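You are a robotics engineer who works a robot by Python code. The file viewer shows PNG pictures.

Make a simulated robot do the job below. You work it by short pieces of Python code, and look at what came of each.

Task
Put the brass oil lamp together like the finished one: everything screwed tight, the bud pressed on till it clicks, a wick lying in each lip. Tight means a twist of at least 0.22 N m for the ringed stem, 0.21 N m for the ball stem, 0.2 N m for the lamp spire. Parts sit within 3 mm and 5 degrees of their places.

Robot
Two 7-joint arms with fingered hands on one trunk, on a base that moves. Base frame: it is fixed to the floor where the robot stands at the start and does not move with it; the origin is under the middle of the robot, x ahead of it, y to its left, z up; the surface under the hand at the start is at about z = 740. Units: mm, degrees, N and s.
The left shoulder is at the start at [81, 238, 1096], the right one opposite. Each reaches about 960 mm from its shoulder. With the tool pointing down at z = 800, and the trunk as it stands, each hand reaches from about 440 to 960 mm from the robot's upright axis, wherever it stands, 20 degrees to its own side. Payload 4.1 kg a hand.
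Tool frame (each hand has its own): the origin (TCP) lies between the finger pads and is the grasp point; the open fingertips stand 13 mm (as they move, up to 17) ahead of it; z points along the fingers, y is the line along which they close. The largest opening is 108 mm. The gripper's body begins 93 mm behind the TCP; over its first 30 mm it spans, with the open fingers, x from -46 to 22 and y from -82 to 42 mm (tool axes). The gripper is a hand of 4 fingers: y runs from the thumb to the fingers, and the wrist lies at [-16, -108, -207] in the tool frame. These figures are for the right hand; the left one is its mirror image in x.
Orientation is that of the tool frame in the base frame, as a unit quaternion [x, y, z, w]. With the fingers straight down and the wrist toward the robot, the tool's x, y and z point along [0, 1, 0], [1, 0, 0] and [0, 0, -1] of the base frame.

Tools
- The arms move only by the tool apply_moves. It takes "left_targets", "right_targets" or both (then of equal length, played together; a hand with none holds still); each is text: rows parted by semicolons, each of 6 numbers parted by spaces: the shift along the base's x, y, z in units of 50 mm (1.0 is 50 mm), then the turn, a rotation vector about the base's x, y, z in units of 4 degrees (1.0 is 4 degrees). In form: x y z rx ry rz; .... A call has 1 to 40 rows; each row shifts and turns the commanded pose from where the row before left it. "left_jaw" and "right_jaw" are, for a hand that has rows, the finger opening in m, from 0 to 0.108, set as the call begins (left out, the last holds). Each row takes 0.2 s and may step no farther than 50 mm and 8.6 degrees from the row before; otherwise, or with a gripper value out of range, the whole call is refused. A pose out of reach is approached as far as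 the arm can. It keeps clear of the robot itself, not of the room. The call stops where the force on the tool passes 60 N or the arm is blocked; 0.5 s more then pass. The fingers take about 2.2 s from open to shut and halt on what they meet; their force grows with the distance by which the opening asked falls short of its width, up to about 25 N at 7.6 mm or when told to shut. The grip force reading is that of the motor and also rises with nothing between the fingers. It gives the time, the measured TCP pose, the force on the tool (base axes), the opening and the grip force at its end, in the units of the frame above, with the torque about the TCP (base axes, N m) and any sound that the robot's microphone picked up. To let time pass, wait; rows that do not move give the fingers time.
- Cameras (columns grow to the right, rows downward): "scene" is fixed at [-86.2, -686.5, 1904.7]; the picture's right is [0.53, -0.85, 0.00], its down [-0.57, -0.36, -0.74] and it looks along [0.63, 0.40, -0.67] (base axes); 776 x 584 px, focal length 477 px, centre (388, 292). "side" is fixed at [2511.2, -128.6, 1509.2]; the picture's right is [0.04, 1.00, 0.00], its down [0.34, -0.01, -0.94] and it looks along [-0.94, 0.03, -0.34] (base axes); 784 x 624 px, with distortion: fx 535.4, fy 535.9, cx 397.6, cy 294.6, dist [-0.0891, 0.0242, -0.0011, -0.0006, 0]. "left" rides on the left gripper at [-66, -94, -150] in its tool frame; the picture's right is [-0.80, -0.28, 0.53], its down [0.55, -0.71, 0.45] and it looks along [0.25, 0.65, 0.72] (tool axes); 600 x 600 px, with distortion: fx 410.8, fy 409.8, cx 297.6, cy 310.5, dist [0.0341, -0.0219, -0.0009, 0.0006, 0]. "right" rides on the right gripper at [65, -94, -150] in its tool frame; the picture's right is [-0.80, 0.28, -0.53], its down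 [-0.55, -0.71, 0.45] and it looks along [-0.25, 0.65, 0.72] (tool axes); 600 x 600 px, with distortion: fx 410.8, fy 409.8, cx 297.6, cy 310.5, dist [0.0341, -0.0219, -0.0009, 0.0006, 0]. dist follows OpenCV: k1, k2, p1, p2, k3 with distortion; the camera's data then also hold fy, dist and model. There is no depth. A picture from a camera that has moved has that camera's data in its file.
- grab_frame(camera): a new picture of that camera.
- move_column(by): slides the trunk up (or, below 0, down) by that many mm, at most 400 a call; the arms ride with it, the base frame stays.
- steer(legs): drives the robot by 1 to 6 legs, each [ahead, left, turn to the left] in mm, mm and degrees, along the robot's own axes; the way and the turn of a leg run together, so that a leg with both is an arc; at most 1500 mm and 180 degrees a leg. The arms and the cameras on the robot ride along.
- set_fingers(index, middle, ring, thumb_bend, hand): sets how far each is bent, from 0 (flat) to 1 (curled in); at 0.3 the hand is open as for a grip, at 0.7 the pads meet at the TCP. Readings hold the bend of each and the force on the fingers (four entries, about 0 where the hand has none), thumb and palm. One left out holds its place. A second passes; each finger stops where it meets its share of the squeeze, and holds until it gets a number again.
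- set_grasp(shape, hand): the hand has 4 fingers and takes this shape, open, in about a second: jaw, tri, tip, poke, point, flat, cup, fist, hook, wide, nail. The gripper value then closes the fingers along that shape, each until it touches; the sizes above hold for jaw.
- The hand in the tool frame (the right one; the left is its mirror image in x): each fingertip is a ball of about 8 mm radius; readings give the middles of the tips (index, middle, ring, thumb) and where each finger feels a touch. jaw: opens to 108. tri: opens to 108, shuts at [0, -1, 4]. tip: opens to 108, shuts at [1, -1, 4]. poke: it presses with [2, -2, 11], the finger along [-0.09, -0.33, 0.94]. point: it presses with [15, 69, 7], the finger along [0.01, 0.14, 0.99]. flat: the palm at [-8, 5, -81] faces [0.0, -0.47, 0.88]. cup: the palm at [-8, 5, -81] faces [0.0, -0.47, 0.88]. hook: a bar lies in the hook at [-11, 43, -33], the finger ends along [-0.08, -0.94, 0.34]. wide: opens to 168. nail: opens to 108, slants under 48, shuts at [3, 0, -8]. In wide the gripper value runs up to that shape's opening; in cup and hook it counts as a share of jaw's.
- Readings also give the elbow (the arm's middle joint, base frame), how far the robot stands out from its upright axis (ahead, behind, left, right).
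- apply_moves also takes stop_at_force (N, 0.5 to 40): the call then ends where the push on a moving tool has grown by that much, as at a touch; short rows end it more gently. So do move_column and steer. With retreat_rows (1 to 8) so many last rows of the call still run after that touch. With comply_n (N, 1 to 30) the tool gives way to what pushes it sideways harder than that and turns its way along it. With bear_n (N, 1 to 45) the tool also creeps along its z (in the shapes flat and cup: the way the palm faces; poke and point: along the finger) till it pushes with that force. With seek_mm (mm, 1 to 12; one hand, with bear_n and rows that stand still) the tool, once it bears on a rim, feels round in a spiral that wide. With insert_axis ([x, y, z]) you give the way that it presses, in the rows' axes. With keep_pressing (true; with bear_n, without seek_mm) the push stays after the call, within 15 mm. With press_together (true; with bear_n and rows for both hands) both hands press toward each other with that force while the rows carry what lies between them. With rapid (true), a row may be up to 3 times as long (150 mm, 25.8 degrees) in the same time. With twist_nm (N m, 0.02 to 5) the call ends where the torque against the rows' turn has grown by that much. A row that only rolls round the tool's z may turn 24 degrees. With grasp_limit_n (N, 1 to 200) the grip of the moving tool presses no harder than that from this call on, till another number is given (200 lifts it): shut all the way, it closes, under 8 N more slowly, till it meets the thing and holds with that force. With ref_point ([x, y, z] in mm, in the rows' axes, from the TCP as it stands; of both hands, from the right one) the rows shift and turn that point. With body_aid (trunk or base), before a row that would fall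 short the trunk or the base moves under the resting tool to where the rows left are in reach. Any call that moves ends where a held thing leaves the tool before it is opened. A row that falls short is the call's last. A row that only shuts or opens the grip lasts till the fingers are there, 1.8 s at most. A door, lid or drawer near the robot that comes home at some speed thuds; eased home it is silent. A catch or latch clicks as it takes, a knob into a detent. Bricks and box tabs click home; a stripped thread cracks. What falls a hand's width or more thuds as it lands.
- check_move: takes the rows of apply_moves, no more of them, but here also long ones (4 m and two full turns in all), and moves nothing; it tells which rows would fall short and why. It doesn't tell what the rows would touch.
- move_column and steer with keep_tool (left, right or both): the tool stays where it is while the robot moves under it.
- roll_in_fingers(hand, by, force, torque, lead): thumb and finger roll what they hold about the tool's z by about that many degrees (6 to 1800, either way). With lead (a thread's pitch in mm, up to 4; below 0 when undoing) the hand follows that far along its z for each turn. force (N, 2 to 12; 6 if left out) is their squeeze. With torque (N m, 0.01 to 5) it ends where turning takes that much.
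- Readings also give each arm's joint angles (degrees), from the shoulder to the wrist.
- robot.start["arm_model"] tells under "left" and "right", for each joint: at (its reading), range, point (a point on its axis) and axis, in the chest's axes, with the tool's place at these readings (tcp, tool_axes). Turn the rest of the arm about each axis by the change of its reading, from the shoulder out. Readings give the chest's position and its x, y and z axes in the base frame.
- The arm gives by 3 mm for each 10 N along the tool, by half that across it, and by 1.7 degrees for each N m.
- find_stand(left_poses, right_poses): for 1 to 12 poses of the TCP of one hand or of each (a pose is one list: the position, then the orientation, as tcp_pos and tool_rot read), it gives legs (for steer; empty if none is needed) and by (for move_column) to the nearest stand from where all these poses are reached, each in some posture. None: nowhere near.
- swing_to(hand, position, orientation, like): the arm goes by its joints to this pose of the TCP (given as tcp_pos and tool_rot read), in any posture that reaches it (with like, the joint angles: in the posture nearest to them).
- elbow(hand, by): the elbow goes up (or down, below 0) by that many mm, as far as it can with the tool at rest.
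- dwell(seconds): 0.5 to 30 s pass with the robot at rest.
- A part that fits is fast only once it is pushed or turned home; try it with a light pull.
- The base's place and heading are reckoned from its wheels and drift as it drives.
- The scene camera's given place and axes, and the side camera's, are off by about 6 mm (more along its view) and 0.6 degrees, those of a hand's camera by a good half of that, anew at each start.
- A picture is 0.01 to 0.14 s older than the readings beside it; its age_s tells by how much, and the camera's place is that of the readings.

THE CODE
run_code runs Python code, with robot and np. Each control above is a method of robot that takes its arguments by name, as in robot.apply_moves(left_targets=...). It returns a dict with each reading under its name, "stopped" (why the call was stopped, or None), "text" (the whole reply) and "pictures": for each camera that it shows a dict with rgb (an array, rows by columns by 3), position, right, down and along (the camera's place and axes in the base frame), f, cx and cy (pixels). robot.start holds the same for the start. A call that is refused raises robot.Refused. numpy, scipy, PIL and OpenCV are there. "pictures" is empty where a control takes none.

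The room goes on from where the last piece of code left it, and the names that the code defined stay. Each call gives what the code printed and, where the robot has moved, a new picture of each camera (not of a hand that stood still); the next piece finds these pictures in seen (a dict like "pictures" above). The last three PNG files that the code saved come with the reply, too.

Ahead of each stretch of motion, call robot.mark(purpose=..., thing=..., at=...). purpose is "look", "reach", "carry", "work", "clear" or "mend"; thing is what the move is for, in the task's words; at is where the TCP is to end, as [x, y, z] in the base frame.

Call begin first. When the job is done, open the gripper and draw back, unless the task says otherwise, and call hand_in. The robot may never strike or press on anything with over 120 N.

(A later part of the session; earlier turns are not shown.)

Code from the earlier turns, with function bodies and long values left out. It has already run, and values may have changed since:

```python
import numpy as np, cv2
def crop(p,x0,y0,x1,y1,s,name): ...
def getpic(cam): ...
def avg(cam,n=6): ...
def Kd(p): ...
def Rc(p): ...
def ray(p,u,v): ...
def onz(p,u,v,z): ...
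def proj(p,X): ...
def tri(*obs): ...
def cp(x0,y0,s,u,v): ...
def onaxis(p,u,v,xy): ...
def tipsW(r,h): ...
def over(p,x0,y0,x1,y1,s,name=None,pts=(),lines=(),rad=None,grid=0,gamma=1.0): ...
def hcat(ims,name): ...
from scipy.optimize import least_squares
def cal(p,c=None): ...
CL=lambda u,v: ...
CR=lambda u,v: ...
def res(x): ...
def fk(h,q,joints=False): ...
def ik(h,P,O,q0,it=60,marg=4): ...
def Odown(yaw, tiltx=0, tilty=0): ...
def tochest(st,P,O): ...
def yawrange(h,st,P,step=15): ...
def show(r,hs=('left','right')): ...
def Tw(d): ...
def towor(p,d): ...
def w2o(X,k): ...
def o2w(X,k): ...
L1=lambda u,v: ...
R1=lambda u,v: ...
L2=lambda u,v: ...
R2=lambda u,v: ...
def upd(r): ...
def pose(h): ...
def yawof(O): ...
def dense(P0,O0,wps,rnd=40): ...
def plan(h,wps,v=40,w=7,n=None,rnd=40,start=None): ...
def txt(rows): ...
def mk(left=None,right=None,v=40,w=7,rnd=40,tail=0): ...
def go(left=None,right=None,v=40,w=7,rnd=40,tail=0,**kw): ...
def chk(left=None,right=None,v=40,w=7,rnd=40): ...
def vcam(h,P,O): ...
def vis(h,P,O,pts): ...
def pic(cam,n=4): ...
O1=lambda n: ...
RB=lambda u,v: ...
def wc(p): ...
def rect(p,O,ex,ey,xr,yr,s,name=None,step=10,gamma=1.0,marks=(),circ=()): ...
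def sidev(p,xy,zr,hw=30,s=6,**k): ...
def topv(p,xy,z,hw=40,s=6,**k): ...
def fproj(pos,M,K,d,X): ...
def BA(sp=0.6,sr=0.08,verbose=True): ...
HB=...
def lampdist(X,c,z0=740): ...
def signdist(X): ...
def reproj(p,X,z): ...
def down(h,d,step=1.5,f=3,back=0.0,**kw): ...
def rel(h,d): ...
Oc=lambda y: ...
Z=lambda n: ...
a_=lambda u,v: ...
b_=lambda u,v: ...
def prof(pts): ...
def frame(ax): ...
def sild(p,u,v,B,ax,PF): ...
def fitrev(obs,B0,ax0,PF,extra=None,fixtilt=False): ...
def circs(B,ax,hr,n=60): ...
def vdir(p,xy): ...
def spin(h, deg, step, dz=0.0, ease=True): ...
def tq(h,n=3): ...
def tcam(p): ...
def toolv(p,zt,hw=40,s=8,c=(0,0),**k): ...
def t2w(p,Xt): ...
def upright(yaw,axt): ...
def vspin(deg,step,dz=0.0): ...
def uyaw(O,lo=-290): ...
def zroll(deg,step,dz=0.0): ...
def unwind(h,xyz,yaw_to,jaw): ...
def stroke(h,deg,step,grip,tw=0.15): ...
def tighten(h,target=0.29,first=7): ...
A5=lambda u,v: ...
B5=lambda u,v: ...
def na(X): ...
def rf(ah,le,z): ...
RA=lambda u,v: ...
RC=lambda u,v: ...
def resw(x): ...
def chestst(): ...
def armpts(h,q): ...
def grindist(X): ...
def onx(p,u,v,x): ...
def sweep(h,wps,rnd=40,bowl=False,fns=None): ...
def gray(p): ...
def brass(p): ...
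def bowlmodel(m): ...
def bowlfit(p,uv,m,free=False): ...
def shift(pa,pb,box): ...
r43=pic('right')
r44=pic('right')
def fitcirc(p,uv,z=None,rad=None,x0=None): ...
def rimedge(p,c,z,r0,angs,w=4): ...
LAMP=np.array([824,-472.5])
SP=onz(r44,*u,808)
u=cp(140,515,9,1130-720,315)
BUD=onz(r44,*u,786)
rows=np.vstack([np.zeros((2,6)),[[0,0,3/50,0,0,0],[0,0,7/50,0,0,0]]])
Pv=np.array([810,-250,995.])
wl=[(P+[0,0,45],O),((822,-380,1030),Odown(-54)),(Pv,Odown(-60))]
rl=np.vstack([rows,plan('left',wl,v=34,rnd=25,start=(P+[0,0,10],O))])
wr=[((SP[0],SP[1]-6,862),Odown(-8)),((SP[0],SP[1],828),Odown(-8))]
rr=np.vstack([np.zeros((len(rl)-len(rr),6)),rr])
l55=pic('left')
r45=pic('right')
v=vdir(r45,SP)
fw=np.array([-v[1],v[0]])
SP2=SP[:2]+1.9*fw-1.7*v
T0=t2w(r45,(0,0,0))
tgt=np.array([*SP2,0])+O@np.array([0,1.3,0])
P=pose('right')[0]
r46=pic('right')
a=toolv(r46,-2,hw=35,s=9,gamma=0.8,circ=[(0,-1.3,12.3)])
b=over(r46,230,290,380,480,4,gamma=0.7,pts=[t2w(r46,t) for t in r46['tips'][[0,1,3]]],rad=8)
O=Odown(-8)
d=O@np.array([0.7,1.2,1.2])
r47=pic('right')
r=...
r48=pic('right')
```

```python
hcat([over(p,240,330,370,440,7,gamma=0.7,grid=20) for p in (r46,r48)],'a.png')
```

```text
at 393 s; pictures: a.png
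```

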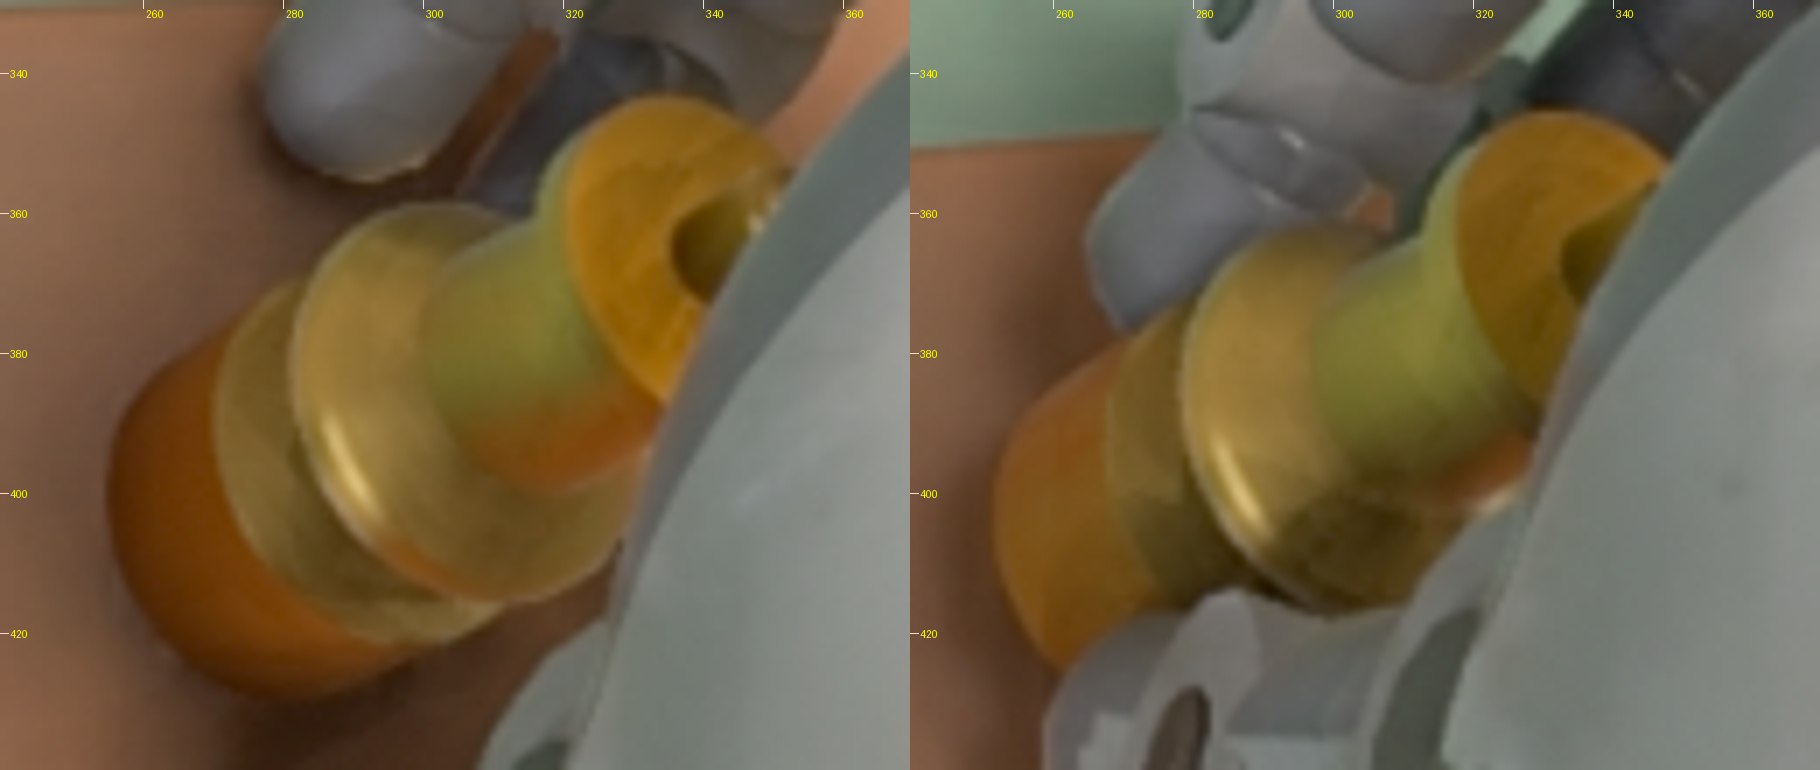

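```python
C46={0:[(130,420),(107,490),(118,560),(155,630),(215,680),(290,699),(350,690)],
     1:[(262,302),(225,350),(213,410),(225,490),(265,565),(330,622),(400,645),(460,636)],
     2:[(430,201),(360,225),(310,285),(290,370),(305,460),(350,535),(420,587),(500,606),(570,590)],
     3:[(665,96),(615,112),(580,155),(567,210),(578,285),(610,350),(655,398),(725,112),(770,152)]}
C48={0:[(1018,412),(996,480),(997,555),(1020,620),(1055,672)],
     1:[(1150,325),(1115,375),(1104,440),(1118,520),(1155,590)],
     2:[(1315,222),(1250,243),(1200,305),(1180,390),(1195,480),(1240,555),(1300,605)],
     3:[(1552,111),(1503,128),(1468,172),(1454,230),(1465,305),(1497,370),(1540,418),(1612,124),(1660,163)]}
C48={k:[(u-910,v) for u,v in L] for k,L in C48.items()}
def circres(q,uv,B,ax,h,rr):
    c=B+ax*h; out=[]
    for u,v in uv:
        o,d=ray(q,u,v); X=o+d*((c-o)@ax)/(d@ax); out.append(np.linalg.norm(X-c)-rr)
    return out
def f46(x):
    return np.concatenate([circres(tcam(r46),[cp(240,330,7,*a) for a in C46[k]],np.array([x[0],x[1],13.5]),np.array([0,0,-1.]),([0]+list(x[2:5]))[k],x[5+k]) for k in range(4)])
so=least_squares(f46,[0,0,15,26,50,12,12,12,10]); m=so.x; print(np.round(m,2),np.round(np.abs(so.fun).max(),2))
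SPM=[(0,m[5]),(m[2],m[6]),(m[3],m[7]),(m[4],m[8])]
def spirefit(p,C,x0,y0,s,zprior=None):
    def f(x):
        ax=np.array([x[3]/100,x[4]/100,-1]); ax/=np.linalg.norm(ax)
        out=np.concatenate([circres(tcam(p),[cp(x0,y0,s,*a) for a in C[k]],x[:3],ax,*SPM[k]) for k in C])
        return np.append(out,[(x[2]-zprior)*0.5]) if zprior is not None else out
    so=least_squares(f,[0,0,13,0,0]); x=so.x; print('B',np.round(x[:3],2),'tilt deg',np.round(np.degrees(x[3:]/100),2),'max',np.round(np.abs(so.fun).max(),2)); ax=np.array([x[3]/100,x[4]/100,-1]); return x[:3],ax/np.linalg.norm(ax)
spirefit(r48,C48,240,330,7); SB,SA=spirefit(r48,C48,240,330,7,13)
```

```text
[ 1.   0.  14.6 24.6 48.9 12.2 12.4 12.8  9.8] 0.36
B [ 2.4 -2.7 12.1] tilt deg [-0.1 -0.2] max 0.6
B [ 2.3 -2.4 12.8] tilt deg [-0.2 -0. ] max 0.59
at 393 s; pictures: none, as the robot has not moved
```

```python
def lampd2(X,c,top=252):
    r_=np.hypot(X[0]-c[0],X[1]-c[1]); z=X[2]-740
    segs=[(76,0,10),(55,10,25),(28,25,52),(19,52,128),(66,128,146),(17,146,210),(72,212,240),(14,240,top)]
    return min(np.hypot(max(r_-a,0),max(b-z,z-c_,0)) for a,b,c_ in segs)
LAMP=np.array([823.3,-472.0]); OH=Odown(32)
PH=np.array([*LAMP,0])-OH@SB; PH[2]=1011; print(PH)
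wr=[((1066,-572,900),Odown(-6)),((985,-545,1015),Odown(6)),((860,-487,1030),Odown(27)),(PH,OH)]
sweep('right',wr,rnd=35,fns={'lamp':lambda X:lampd2(X,LAMP)}); chk(right=wr,rnd=35)
```

```text
[ 826.6 -472.6 1011. ]
[1079. -571.  789.] -8 True [  85.   73. -106.   80. -111.   42. -110.] ['lamp hand 48 arm 56 bowl 0']
[1074. -571.  828.] -7 True [  88.   76. -106.   82. -108.   45. -114.] ['lamp hand 58 arm 66 bowl 0']
[1070. -572.  868.] -7 True [  91.   79. -105.   84. -105.   48. -117.] ['lamp hand 73 arm 87 bowl 0']
[1059. -570.  905.] -5 True [  95.   81. -104.   87. -103.   51. -121.] ['lamp hand 83 arm 111 bowl 0']
[1040. -563.  937.] -2 True [  98.   85. -103.   91. -101.   53. -124.] ['lamp hand 96 arm 132 bowl 0']
[1017. -556.  969.] 1 True [ 101.   87. -102.   95.  -99.   56. -127.] ['lamp hand 81 arm 156 bowl 0']
[ 994. -548.  999.] 5 True [ 104.   90. -101.   98.  -97.   58. -131.] ['lamp hand 74 arm 181 bowl 0']
[ 965. -536. 1016.] 9 True [ 106.   92. -100.  103.  -95.   59. -133.] ['lamp hand 54 arm 195 bowl 0']
[ 930. -519. 1022.] 15 True [ 107.   94.  -99.  109.  -94.   59. -135.] ['lamp hand 35 arm 199 bowl 0']
[ 894. -503. 1026.] 21 True [ 108.   96.  -98.  114.  -93.   59. -137.] ['lamp hand 35 arm 202 bowl 0']
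[ 859. -487. 1025.] 27 True [ 109.   97.  -97.  119.  -91.   58. -139.] ['lamp hand 31 arm 203 bowl 0']
[ 827. -473. 1011.] 32 True [ 109.   97.  -97.  125.  -92.   56. -138.] ['lamp hand 19 arm 191 bowl 0']
every row is in reach
right fingertips at the last pose, as now bent (base frame): [[832.0, -457.0, 1007.0], [839.0, -476.0, 1007.0], [837.0, -498.0, 1082.0], [810.0, -484.0, 1008.0]]
at 393 s; pictures: scene, side
```

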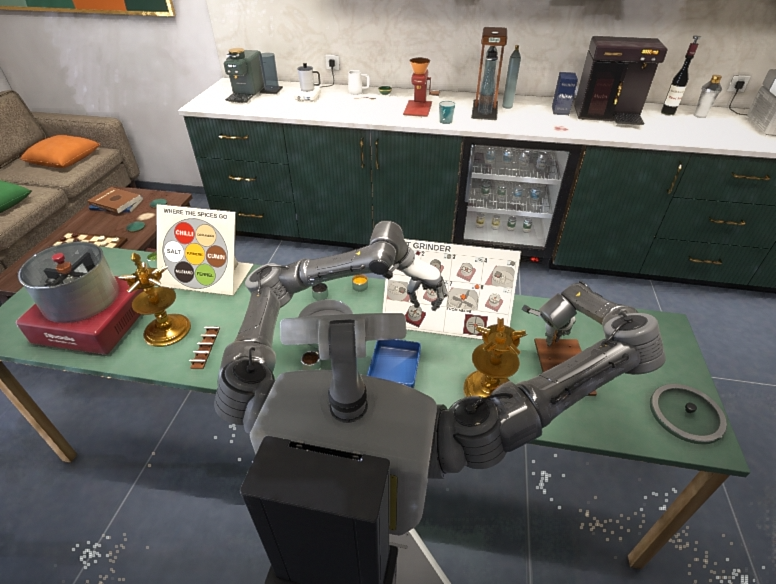

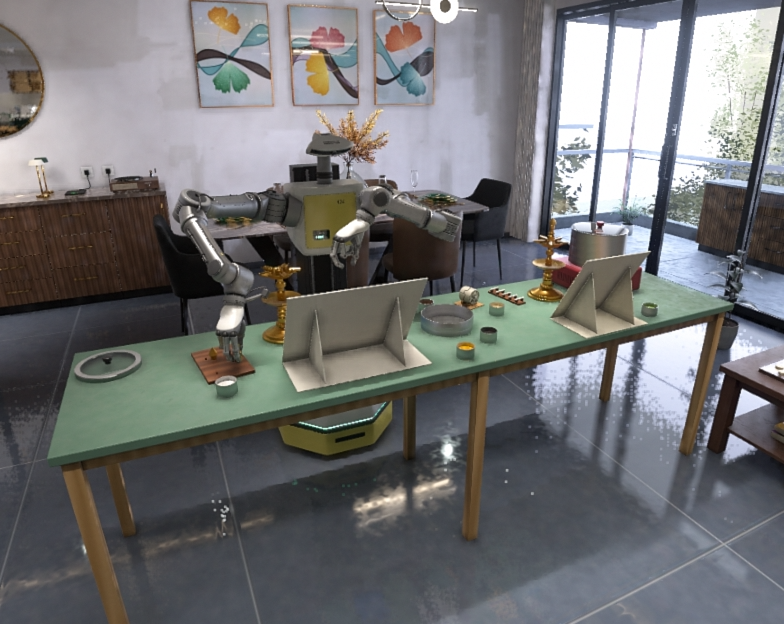

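```python
PH[2]=1014; wr[-1]=(PH,OH); wr[-2]=((860,-487,1032),Odown(27))
robot.mark(purpose='carry',thing='lamp spire',at=[float(x) for x in PH])
r=go(right=wr,v=36,rnd=35)
r49=pic('right'); l56=pic('left')
B=t2w(r49,SB); print(B)
a=sidev(r49,B,(945,1045),hw=25,s=9,gamma=0.7,step=5); b=sidev(l56,B,(945,1045),hw=25,s=9,gamma=0.7,step=5); c=over(r49,215,330,370,470,6,gamma=0.7,grid=20); hcat([a,b,c],'a.png'); print(vdir(r49,B),vdir(l56,B))
```

```text
t 396.6 stopped: None | base [264.7, -375.5, 20.3] chest [265.3, -374.1, 1093.3]
right tcp [827.4, -474.2, 1016.8] yaw 31.8 z [0.0, 0.004, -1.0] F [-0.4, -1.0, -1.0] T [-0.01, 0.03, -0.01] gap 13.6 grip 17.0 tri
   ff [8.6, 7.3, 0.0, 0.0, 15.4, 0.0] tips [[9.3, 14.5, 4.6], [-10.1, 9.6, 3.9], [-27.8, -3.8, -70.7], [-0.6, -17.9, 3.6]] q [108.6, 98.7, -95.3, 124.9, -91.1, 56.8, -139.4] elb [626.8, -856.6, 1256.7]
   extra {'right_touch': [[8.0, 8.8, 4.3], [-6.8, 6.2, 3.5], None, [0.4, -13.4, 2.9]], "right joints allow a turn about the tool's z of": [330.0, -20.0]}
[ 822.7 -473.4 1003.5]
[-0. -1.] [-0.9 -0.4]
at 397 s; pictures: scene, right, side, a.png
```

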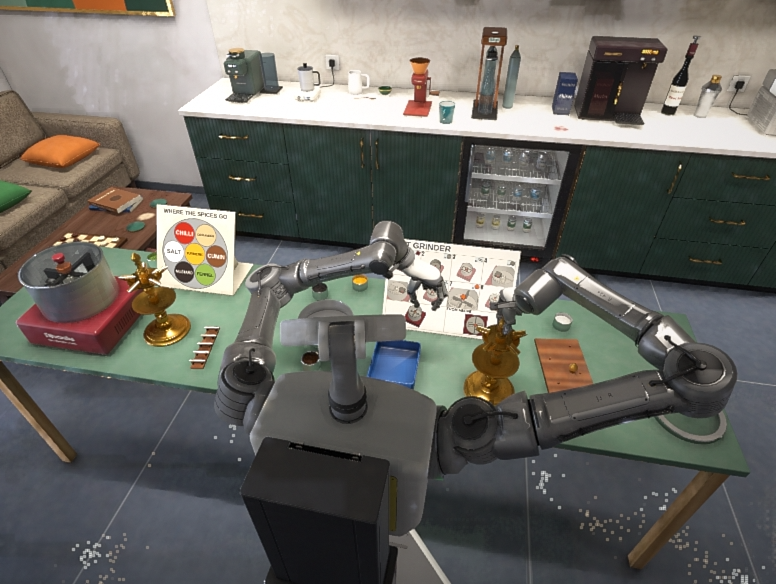

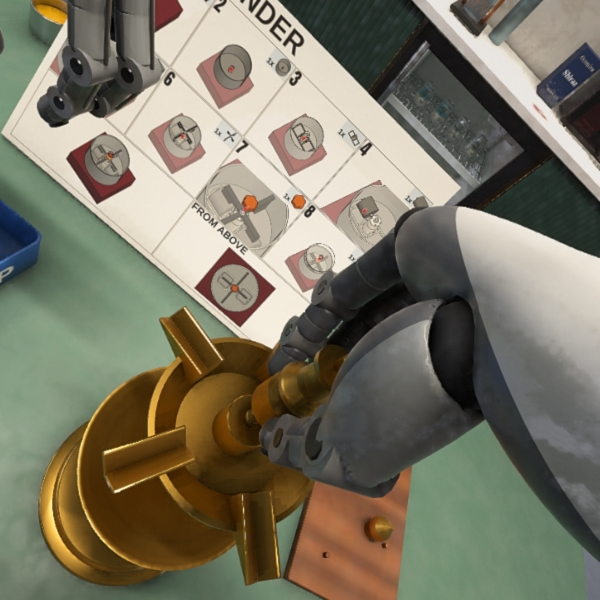

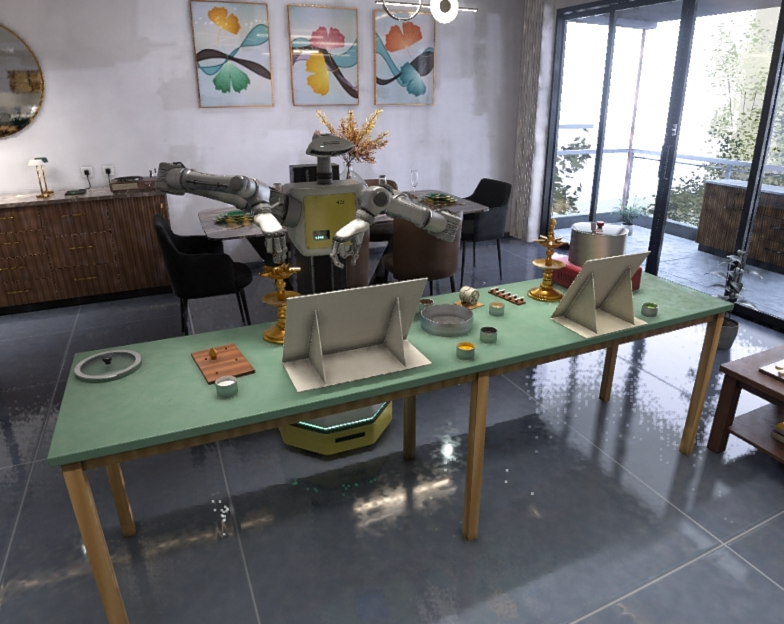

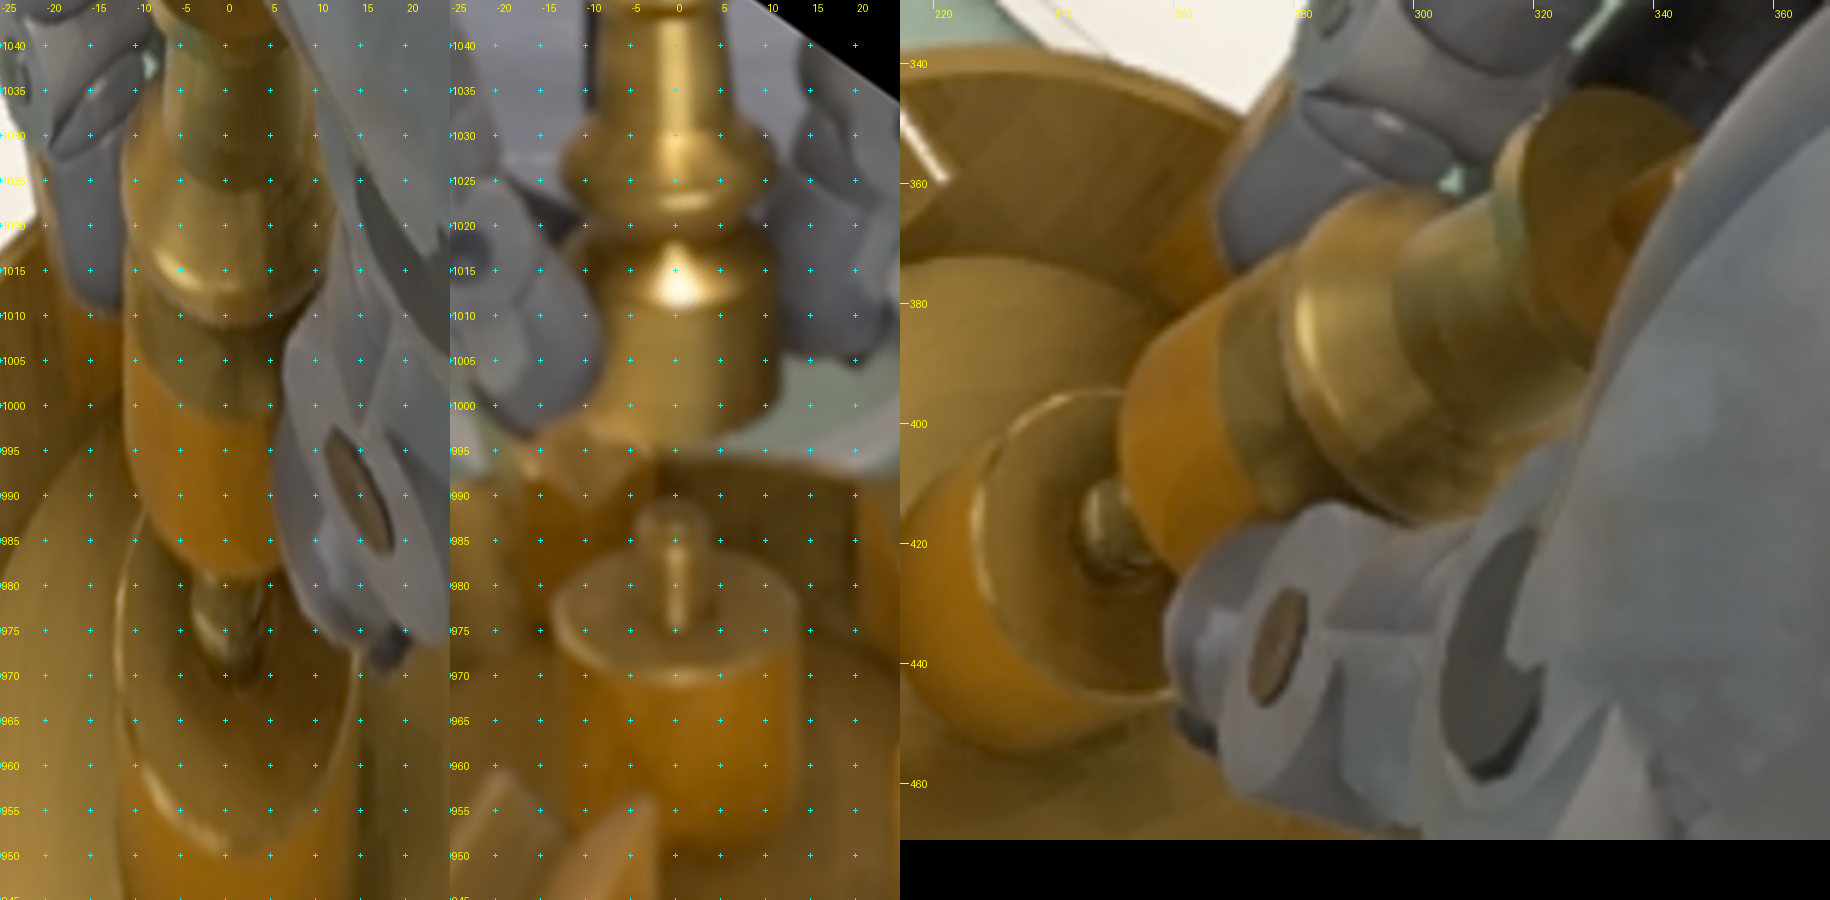

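```python
robot.mark(purpose='carry',thing='lamp spire',at=[827,-473,997])
rows=[[0,0.6,-4],[0,0,-4.5],[0,0,-3.5]]+[[0,0,-1.8]]*7
rows=np.hstack([np.array(rows)/50,np.zeros((len(rows),3))])
r=upd(robot.apply_moves(right_targets=txt(rows),stop_at_force=3)); show(r,['right'])
r50=pic('right'); l57=pic('left')
a=sidev(r50,B,(945,1045),hw=25,s=9,gamma=0.7,step=5); b=sidev(l57,B,(945,1045),hw=25,s=9,gamma=0.7,step=5); hcat([a,b],'a.png')
```

```text
t 398.6 stopped: stopped in row 8 (right hand): the force on the tool changed by as much as was asked; the commanded pose now lies on the row's line, as far along as the tool got | base [264.7, -375.6, 20.3] chest [265.3, -374.5, 1093.3]
right tcp [827.4, -472.6, 997.2] yaw 31.8 z [-0.002, 0.005, -1.0] F [0.6, -3.1, -0.4] T [0.0, -0.02, -0.02] gap 13.3 grip 17.0 tri
   ff [7.4, 7.9, 0.1, 0.0, 15.6, 0.0] tips [[10.8, 13.0, 4.1], [-9.6, 9.7, 4.7], [-27.8, -3.8, -70.7], [-1.3, -18.9, 2.7]] q [106.5, 98.1, -95.8, 125.9, -93.9, 54.9, -137.3] elb [632.2, -855.6, 1252.3]
   extra {'right_touch': [[8.8, 8.3, 4.3], [-6.1, 6.1, 5.0], None, [0.2, -13.6, 2.9]], "right joints allow a turn about the tool's z of": [330.0, -20.0], 'stopped in row 8 (right hand)': "the force on the tool changed by as much as was asked; the commanded pose now lies on the row's line, as far along as the tool got"}
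at 399 s; pictures: scene, right, side, a.png
```

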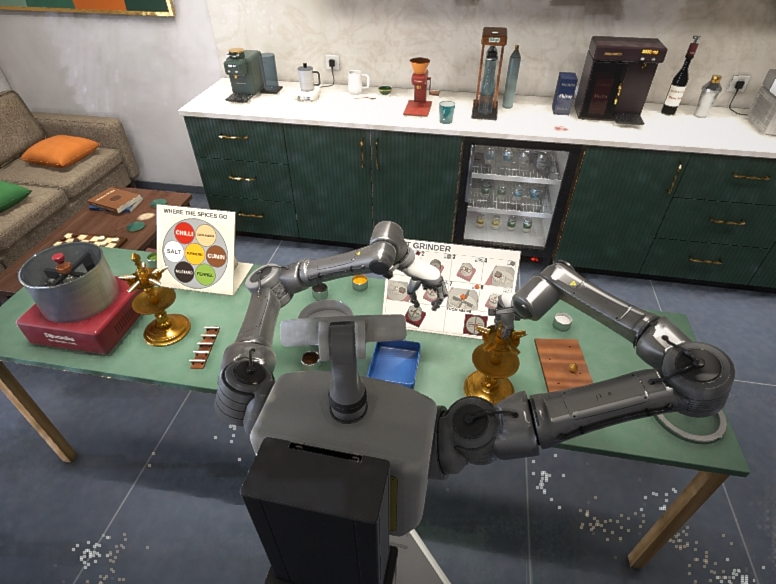

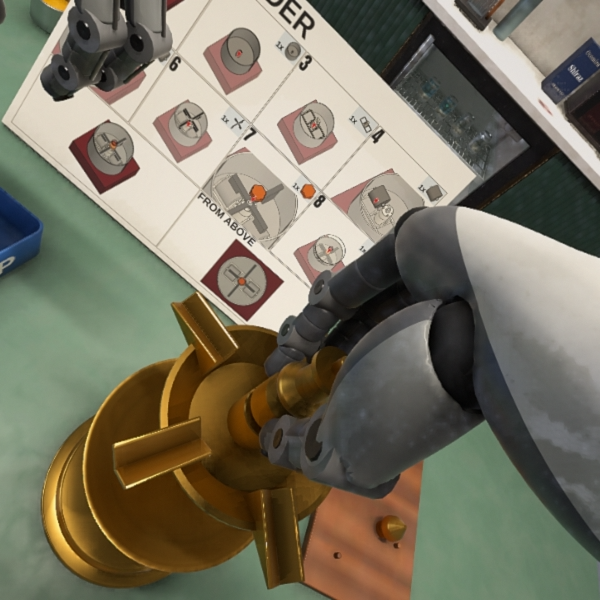

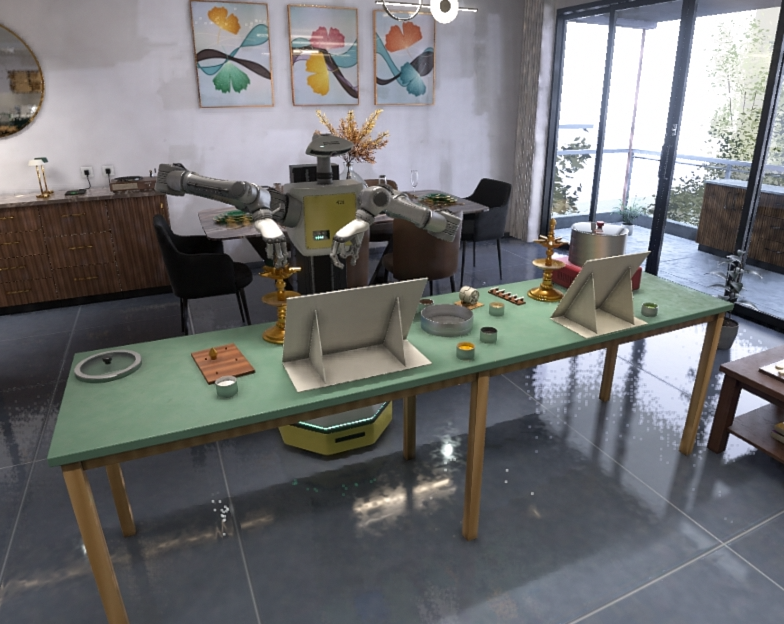

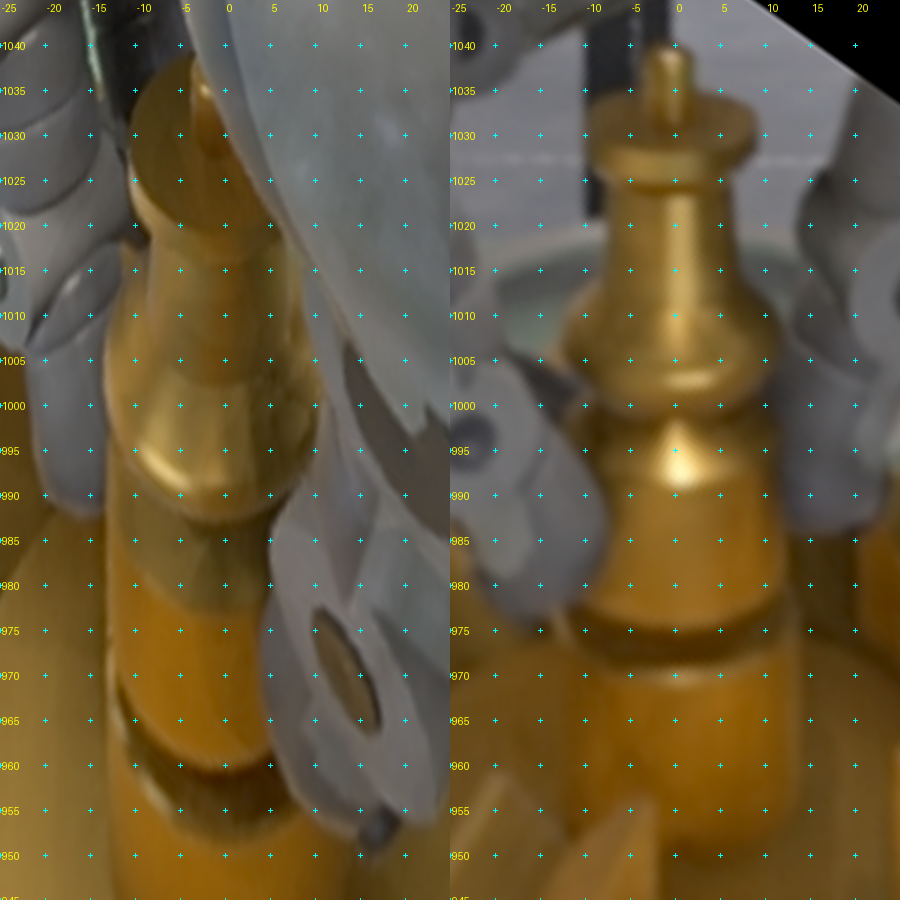

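```python
print(HB)
PLh,OLh=pose('left'); Ls=[(PLh+OLh@np.array(c),rr) for c,rr in HB]
def dleft(X): return min(np.linalg.norm(X-c)-rr for c,rr in Ls)
P,O=pose('right')
for y in range(30,-280,-30):
    Oy=Odown(y); print(y,round(min(dleft(np.array([*LAMP,995])+Oy@(np.array(c)*[-1,1,1]))-rr for c,rr in HB)),end=' | ')
rows=vspin(295,8.2,dz=1.0); rows=np.vstack([[[0,-0.5/50,-0.6/50,0,0,0]],rows]); print(len(rows))
print(robot.check_move(right_targets=txt(rows))['text'])
```

```text
[((-9, 45, 4), 8), ((10, 45, 4), 8), ((5, -45, 3), 8), ((-14, 60, -45), 11), ((38, 45, -55), 12), ((-10, 35, -80), 15), ((34, 35, -80), 15), ((-7, 0, -100), 15), ((31, 0, -100), 15), ((-5, -35, -125), 17), ((29, -35, -125), 17), ((12, -70, -165), 35), ((16, -108, -207), 58), ((-66, -94, -150), 25), ((0, -55, -40), 14), ((0, -45, -85), 22)]
30 106 | 0 126 | -30 78 | -60 63 | -90 79 | -120 88 | -150 117 | -180 111 | -210 88 | -240 83 | -270 82 | 38
every row is in reach
right fingertips at the last pose, as now bent (base frame): [[814.0, -461.0, 992.0], [834.0, -462.0, 992.0], [853.0, -474.0, 1067.0], [829.0, -492.0, 993.0]]
at 399 s; pictures: scene, side
```

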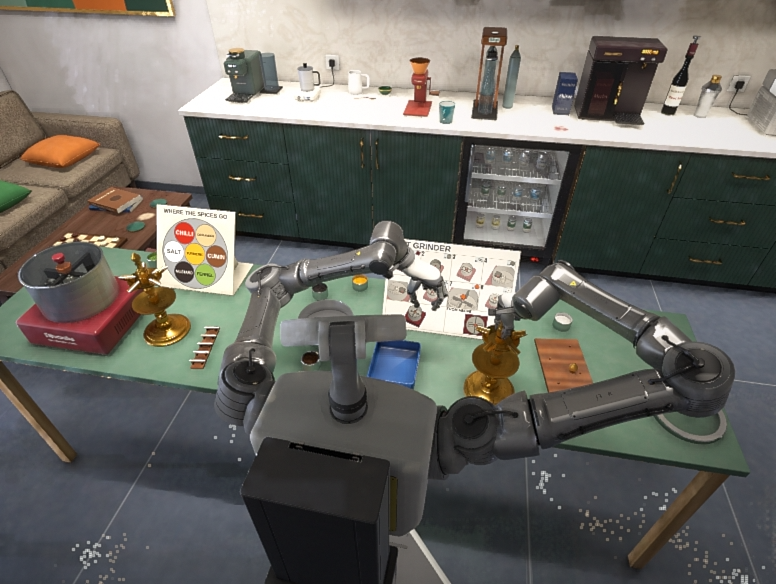

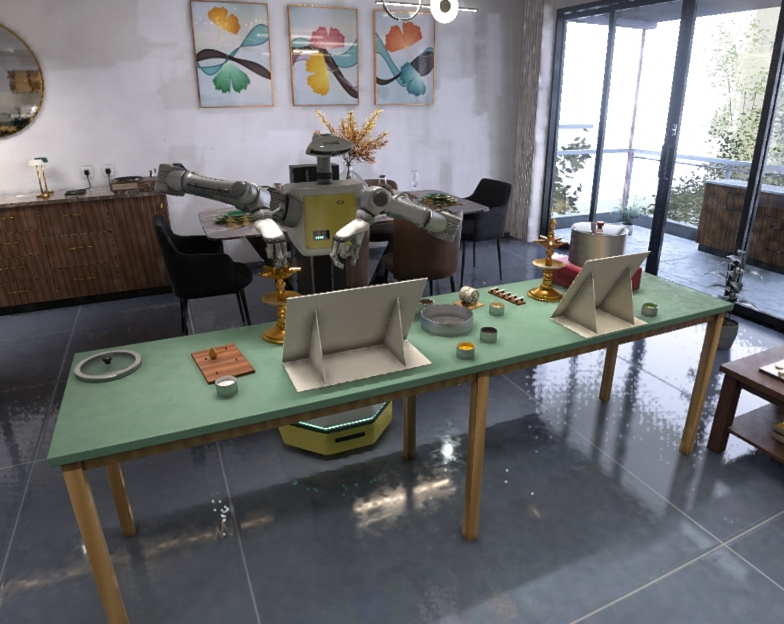

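```python
P,O=pose('right'); rp=O@np.array([2.2,-2.5,0.]); print(rp)
robot.mark(purpose='work',thing='lamp spire',at=[824,-473,996])
r=upd(robot.apply_moves(right_targets=txt(rows),ref_point=[float(x) for x in rp],twist_nm=0.15)); show(r,['right'])
r51=pic('right'); l58=pic('left'); AX=t2w(r51,(2.2,-2.5,0)); print('axis',AX, pose('right')[0]+pose('right')[1]@np.array([2.2,-2.5,0]))
a=sidev(r51,AX,(945,1045),hw=25,s=9,gamma=0.7,step=5); b=sidev(l58,B,(945,1045),hw=25,s=9,gamma=0.7,step=5); hcat([a,b],'a.png')
```

```text
[-3.3  0.5  0. ]
t 406.8 stopped: None | base [264.7, -375.5, 20.3] chest [267.7, -372.8, 1094.3]
right tcp [825.6, -470.1, 996.4] yaw 96.7 z [-0.008, 0.004, -1.0] F [3.2, 1.0, -2.6] T [0.04, -0.04, 0.01] gap 13.9 grip 17.4 tri
   ff [8.5, 7.7, 0.1, 0.1, 14.7, 0.1] tips [[8.9, 13.8, 3.9], [-9.6, 9.7, 4.7], [-27.8, -3.8, -70.7], [-1.3, -18.9, 2.7]] q [114.6, 93.6, -122.1, 109.9, -36.3, 51.1, 113.9] elb [648.5, -837.7, 1260.6]
   extra {'right_touch': [[7.9, 9.2, 4.0], [-5.7, 6.2, 4.3], None, [1.6, -12.6, 1.9]], "right joints allow a turn about the tool's z of": [40.0, -310.0]}
axis [ 824.2 -472.7  997.3] [ 823.7 -472.8  996.4]
at 407 s; pictures: scene, right, side, a.png
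```

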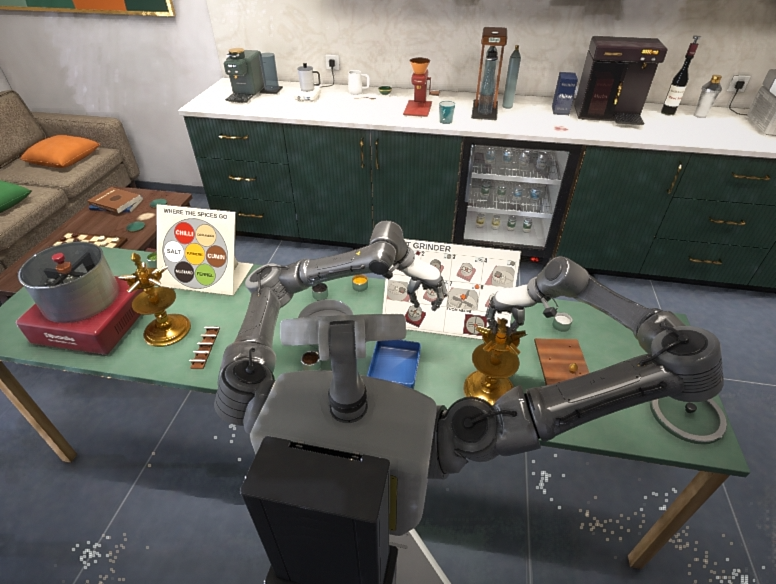

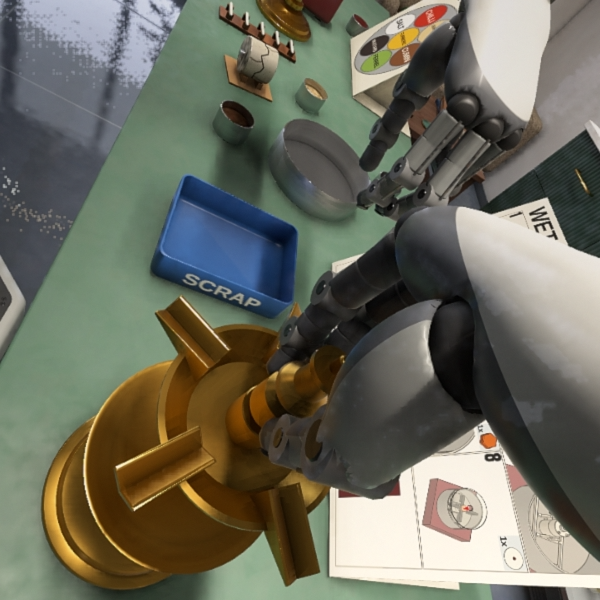

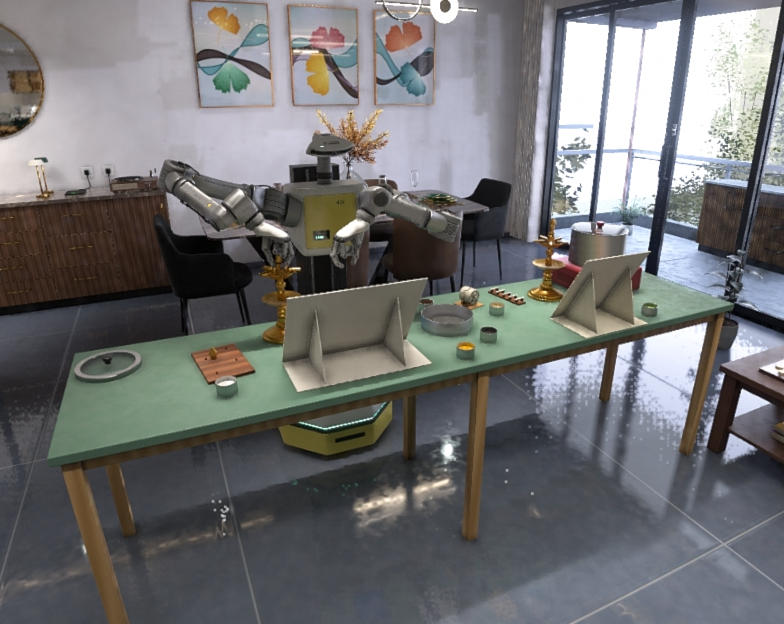

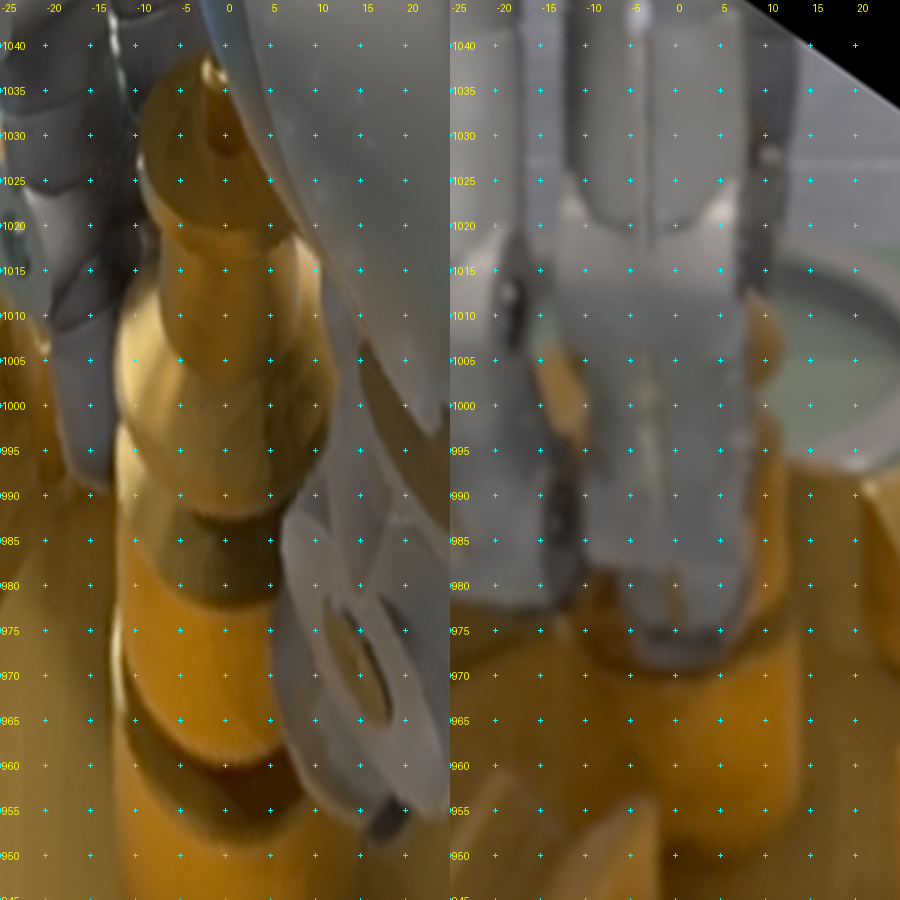

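```python
robot.mark(purpose='work',thing='lamp spire',at=[824,-472.8,997.5])
r=unwind('right',(823.8,-472.8,997.6),34,0.036); show(r,['right'])
r52=pic('right'); l59=pic('left')
a=sidev(r52,t2w(r52,(0,0,0)),(945,1045),hw=25,s=9,gamma=0.7,step=5); b=sidev(l59,B,(945,1045),hw=25,s=9,gamma=0.7,step=5); c=sidev(l57,B,(945,1045),hw=25,s=9,gamma=0.7,step=5); hcat([a,b,c],'a.png')
```

```text
t 411.9 stopped: None | base [264.7, -375.5, 20.3] chest [266.2, -373.9, 1091.9]
right tcp [822.7, -471.5, 997.6] yaw 34.5 z [-0.0, -0.009, -1.0] F [-0.2, -0.7, -0.1] T [-0.02, 0.0, -0.01] gap 36.5 grip 0.1 tri
   ff [0.0, 0.1, 0.0, 0.0, 0.0, 0.0] tips [[10.4, 26.1, 4.6], [-8.7, 25.4, 4.4], [-26.7, -7.5, -59.9], [-2.2, -26.0, 2.3]] q [113.8, 98.0, -104.1, 125.8, -92.3, 53.1, -140.4] elb [628.1, -853.7, 1259.7]
   extra {"right joints allow a turn about the tool's z of": [330.0, -10.0]}
at 412 s; pictures: scene, right, side, a.png
```

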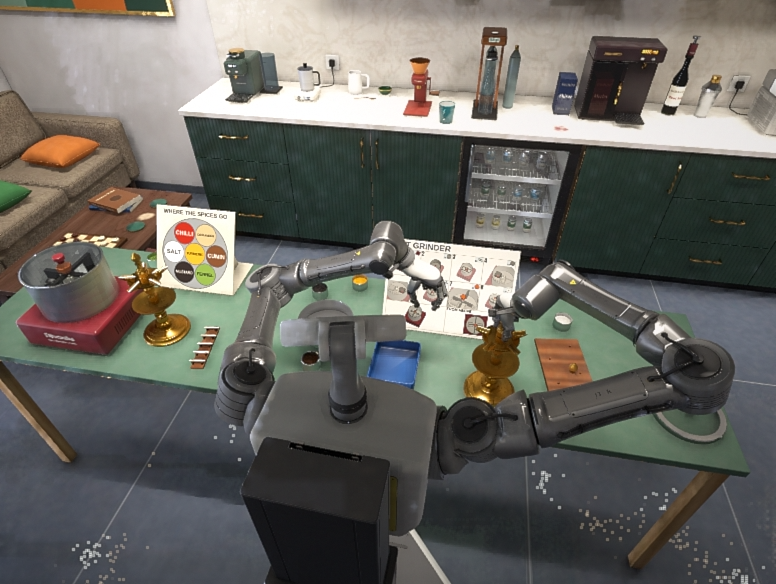

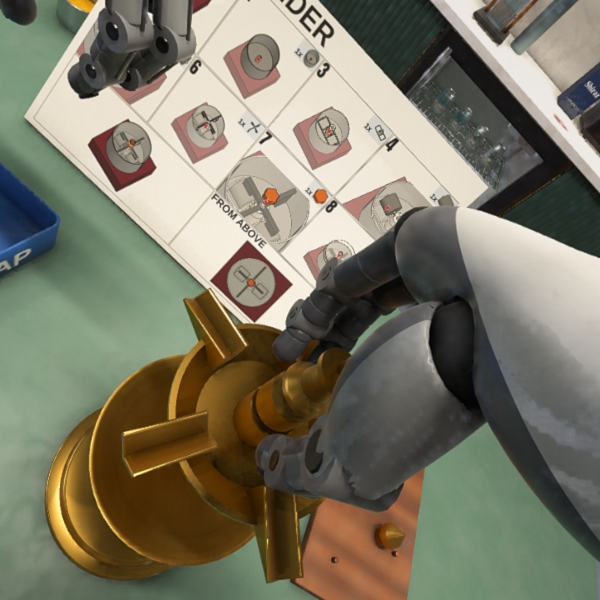

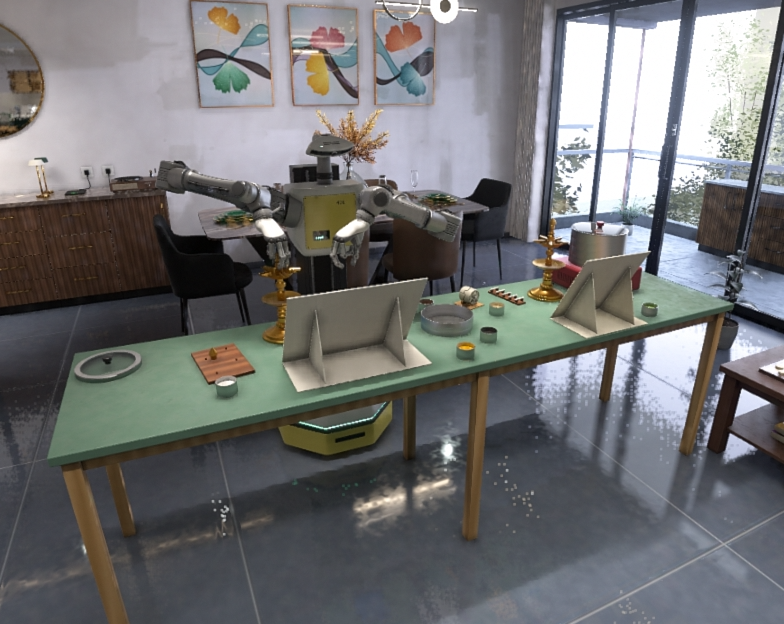

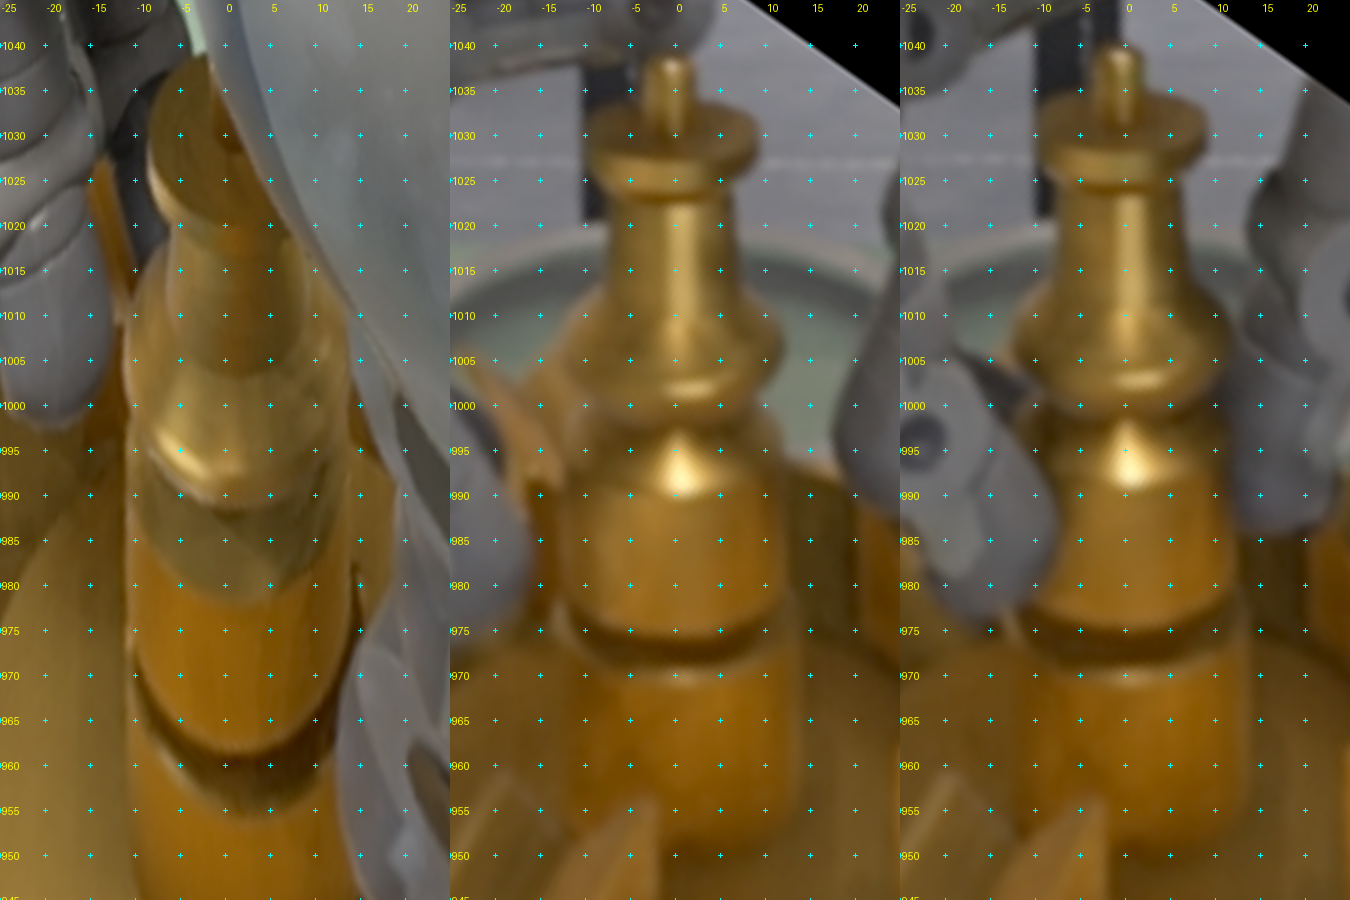

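```python
robot.mark(purpose='work',thing='lamp spire',at=[824,-472.8,994.5])
z=997.6
for i in range(3):
    r=stroke('right',298,17,14,tw=0.14)
    if r['stopped']: break
    z-=1.03
    r=unwind('right',(824.0,-473.2,z),35,0.034); print('back',r['right_tcp_pos'],r['right_contact_force'],r['stopped'])
r53=pic('right'); l60=pic('left')
a=sidev(r53,t2w(r53,(0,0,0)),(945,1045),hw=25,s=9,gamma=0.7,step=5); b=sidev(l60,B,(945,1045),hw=25,s=9,gamma=0.7,step=5); hcat([a,b],'a.png')
```

```text
grip 18.5 13.8 [[7.8, 10.0, 4.1], [-8.0, 10.3, 3.5], None, [-2.0, -11.5, 1.4]] [2.0, 0.4, 0.7]
  turned 298 stopped None tcp [823.3, -470.7, 996.3] F [0.3, 0.7, 2.2] T [0.02, -0.01, 0.02] [[6.6, 8.2, 3.6], [-6.0, 11.3, 3.1], None, [-0.9, -11.9, 2.5]] []
back [821.9, -475.1, 996.1] [-0.8, -0.3, 0.1] None
  grip 16.5 12.6 [[8.9, 13.4, 3.4], [-6.5, 9.4, 5.1], None, [1.0, -10.0, 2.5]] [2.4, 0.5, 1.3]
  turned 298 stopped None tcp [826.9, -474.0, 995.4] F [8.8, 3.4, 1.2] T [0.06, -0.05, 0.01] [[8.0, 14.2, 3.9], [-5.5, 9.3, 5.1], None, [0.9, -9.4, 1.9]] []
back [820.2, -475.2, 995.1] [0.4, 0.2, -0.4] None
  grip 18.3 9.7 [[7.4, 13.3, 4.8], [-8.1, 12.8, 4.2], None, [-1.3, -8.9, 3.2]] [1.5, 1.2, -0.5]
  turned 298 stopped None tcp [822.0, -474.1, 994.0] F [10.2, -0.5, 2.0] T [0.02, -0.03, -0.01] [[5.7, 10.7, 4.1], [-6.9, 12.6, 4.4], None, [-1.9, -8.7, 2.3]] []
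back [823.5, -473.3, 994.1] [-0.6, -0.9, 0.5] None
at 447 s; pictures: scene, right, side, a.png
```

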